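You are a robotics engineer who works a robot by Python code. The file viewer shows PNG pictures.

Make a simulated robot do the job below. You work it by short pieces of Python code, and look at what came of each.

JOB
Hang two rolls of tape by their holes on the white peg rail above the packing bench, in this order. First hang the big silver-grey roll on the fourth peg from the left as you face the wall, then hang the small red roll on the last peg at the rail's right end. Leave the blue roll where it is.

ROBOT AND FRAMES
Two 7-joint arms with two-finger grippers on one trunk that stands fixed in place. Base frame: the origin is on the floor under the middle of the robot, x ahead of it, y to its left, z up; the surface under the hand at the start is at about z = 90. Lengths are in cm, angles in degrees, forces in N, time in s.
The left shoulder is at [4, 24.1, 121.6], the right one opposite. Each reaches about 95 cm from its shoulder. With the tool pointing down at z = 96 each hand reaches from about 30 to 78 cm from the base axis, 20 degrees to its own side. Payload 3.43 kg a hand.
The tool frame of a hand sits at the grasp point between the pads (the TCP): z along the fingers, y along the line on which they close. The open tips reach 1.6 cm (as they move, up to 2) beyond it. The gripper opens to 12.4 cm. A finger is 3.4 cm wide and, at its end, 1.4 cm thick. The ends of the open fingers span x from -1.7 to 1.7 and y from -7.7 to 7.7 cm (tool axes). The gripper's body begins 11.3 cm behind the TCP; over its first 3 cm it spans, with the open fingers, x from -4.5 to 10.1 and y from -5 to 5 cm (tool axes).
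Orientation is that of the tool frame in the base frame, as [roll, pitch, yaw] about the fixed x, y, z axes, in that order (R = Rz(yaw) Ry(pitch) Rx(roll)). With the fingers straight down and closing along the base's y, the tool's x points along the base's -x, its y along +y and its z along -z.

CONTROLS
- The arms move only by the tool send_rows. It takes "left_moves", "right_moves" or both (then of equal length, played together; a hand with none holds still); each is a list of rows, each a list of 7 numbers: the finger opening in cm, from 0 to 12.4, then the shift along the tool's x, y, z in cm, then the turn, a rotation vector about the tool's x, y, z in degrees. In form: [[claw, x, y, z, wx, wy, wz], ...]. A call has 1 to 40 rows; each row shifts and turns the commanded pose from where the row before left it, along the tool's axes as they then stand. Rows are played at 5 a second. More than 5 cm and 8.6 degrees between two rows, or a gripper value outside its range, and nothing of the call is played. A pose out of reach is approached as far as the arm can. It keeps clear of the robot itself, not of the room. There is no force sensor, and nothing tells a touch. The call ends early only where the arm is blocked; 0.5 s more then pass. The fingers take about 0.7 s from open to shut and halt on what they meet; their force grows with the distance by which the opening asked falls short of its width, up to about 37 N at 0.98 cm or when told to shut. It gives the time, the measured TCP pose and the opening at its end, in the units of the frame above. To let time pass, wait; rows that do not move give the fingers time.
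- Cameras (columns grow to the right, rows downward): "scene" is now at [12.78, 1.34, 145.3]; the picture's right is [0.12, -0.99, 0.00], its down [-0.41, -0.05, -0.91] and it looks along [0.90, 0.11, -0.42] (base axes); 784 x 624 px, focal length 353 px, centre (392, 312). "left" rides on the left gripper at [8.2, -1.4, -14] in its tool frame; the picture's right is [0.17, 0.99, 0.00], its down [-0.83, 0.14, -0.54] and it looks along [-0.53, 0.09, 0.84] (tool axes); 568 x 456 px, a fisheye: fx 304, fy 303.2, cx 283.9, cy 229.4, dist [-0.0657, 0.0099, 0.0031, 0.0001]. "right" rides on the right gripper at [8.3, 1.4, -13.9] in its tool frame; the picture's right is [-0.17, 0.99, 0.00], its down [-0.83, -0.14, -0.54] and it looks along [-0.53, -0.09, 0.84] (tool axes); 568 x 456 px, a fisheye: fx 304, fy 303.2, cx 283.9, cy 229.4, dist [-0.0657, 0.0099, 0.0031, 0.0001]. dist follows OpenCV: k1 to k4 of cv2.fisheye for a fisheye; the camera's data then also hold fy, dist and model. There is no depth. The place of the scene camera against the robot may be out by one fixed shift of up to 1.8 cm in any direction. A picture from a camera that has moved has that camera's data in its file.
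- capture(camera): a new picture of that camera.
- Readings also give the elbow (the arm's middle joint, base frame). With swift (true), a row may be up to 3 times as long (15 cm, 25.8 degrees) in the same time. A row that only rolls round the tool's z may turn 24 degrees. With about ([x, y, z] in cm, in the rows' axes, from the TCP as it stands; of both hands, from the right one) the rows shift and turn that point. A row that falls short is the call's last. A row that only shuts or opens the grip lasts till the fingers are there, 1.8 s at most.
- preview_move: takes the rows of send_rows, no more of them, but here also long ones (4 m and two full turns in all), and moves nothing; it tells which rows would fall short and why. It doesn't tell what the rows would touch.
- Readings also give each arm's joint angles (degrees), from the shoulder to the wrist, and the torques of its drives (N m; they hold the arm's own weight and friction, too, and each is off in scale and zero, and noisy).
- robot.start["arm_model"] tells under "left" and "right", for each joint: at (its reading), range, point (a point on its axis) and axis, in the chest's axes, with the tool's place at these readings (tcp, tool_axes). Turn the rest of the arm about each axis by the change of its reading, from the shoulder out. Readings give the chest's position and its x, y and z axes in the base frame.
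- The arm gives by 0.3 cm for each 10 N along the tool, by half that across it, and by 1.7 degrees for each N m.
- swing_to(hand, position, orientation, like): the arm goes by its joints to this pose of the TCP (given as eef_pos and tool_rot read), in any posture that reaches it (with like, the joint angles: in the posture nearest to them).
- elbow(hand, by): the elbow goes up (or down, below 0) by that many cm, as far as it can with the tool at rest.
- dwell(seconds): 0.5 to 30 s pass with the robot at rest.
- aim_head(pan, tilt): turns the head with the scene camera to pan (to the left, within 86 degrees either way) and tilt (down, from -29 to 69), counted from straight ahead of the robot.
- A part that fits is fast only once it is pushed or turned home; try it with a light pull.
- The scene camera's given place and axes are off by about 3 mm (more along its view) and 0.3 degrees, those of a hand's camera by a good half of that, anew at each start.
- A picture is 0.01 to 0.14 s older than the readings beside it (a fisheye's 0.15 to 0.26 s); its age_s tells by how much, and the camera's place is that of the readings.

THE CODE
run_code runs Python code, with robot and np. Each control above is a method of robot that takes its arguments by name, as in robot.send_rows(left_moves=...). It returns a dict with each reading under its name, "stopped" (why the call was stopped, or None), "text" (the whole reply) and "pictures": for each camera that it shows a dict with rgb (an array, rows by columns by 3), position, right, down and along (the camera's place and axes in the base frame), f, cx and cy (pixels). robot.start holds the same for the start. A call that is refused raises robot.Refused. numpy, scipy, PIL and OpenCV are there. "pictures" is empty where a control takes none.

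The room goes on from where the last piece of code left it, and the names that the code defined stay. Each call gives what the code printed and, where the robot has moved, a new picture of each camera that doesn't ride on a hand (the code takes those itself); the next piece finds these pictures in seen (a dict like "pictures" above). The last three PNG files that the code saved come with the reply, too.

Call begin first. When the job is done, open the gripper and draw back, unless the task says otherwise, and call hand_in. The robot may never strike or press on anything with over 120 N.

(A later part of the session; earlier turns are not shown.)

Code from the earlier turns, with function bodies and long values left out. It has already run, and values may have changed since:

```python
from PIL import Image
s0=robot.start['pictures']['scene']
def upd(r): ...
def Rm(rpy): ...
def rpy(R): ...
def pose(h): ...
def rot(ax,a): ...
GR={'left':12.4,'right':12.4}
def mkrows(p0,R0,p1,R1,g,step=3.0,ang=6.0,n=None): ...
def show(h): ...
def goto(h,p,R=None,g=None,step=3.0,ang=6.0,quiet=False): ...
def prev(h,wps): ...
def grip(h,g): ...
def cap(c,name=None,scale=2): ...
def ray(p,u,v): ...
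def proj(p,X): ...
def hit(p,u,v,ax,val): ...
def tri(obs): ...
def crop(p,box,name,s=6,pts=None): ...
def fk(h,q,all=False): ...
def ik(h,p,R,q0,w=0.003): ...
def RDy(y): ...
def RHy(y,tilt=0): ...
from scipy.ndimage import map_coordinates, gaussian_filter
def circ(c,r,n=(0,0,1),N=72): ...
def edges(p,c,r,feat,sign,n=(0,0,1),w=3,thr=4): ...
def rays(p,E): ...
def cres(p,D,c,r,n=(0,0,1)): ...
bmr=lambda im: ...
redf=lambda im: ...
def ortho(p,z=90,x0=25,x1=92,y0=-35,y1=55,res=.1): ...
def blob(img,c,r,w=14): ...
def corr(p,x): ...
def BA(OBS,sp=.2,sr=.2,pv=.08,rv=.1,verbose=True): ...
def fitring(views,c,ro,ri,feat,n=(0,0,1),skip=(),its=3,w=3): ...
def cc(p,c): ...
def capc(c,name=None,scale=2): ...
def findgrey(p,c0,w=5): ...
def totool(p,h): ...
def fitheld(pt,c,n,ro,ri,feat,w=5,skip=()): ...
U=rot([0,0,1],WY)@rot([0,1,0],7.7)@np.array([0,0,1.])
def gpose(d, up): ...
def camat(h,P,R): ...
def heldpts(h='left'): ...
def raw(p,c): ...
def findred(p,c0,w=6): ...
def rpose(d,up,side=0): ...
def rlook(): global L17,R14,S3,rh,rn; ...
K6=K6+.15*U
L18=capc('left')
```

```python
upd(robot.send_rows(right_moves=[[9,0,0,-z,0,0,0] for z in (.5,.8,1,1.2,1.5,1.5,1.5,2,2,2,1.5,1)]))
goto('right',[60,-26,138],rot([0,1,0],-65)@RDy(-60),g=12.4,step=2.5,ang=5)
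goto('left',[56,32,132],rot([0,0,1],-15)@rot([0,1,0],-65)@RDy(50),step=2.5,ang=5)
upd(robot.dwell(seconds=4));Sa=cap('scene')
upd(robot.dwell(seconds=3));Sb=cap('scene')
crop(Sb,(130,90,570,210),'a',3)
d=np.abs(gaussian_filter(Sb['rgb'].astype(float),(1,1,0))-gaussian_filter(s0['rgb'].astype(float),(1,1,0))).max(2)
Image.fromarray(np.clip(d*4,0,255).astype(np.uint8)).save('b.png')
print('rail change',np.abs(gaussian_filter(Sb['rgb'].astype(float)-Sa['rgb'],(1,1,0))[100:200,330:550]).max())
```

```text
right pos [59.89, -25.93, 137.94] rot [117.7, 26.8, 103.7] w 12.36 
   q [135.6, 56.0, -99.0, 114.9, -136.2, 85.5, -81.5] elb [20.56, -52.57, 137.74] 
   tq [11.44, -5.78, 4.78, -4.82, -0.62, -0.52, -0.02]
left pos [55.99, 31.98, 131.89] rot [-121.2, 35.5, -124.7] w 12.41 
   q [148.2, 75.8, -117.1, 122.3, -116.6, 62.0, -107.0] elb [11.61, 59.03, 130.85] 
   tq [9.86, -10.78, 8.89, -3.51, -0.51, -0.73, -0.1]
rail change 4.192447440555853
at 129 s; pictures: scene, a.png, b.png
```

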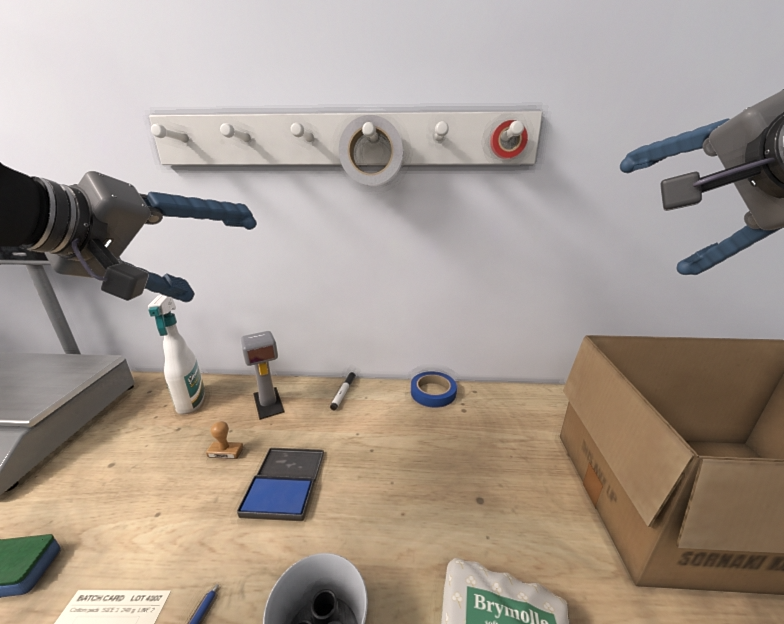

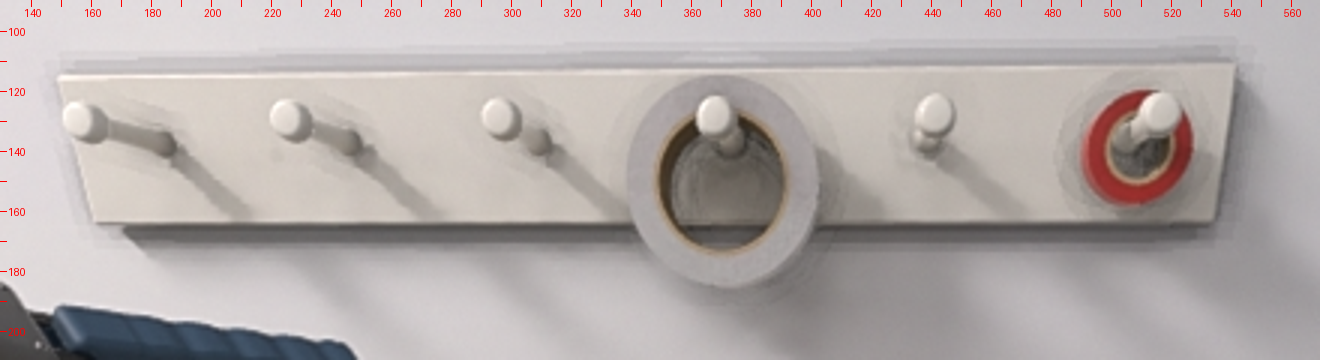

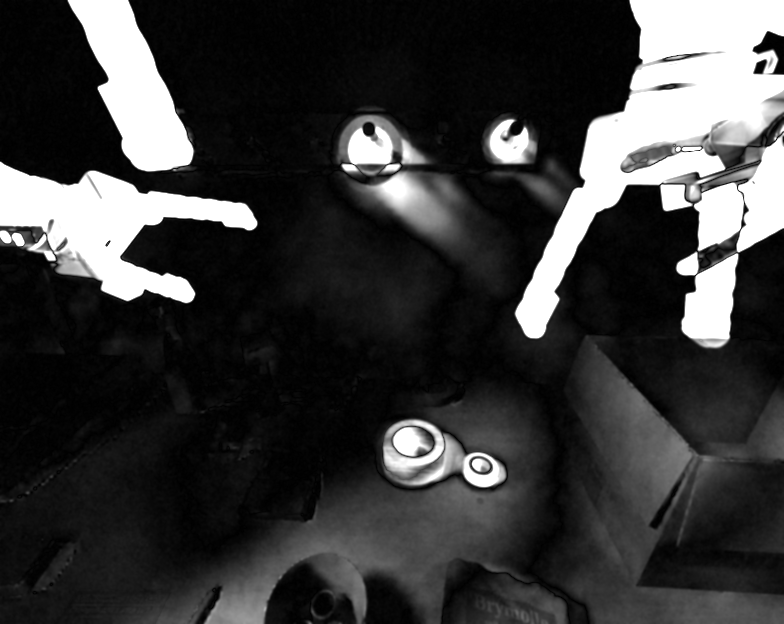

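Request:
hand_in()

```text
Handed in.
```

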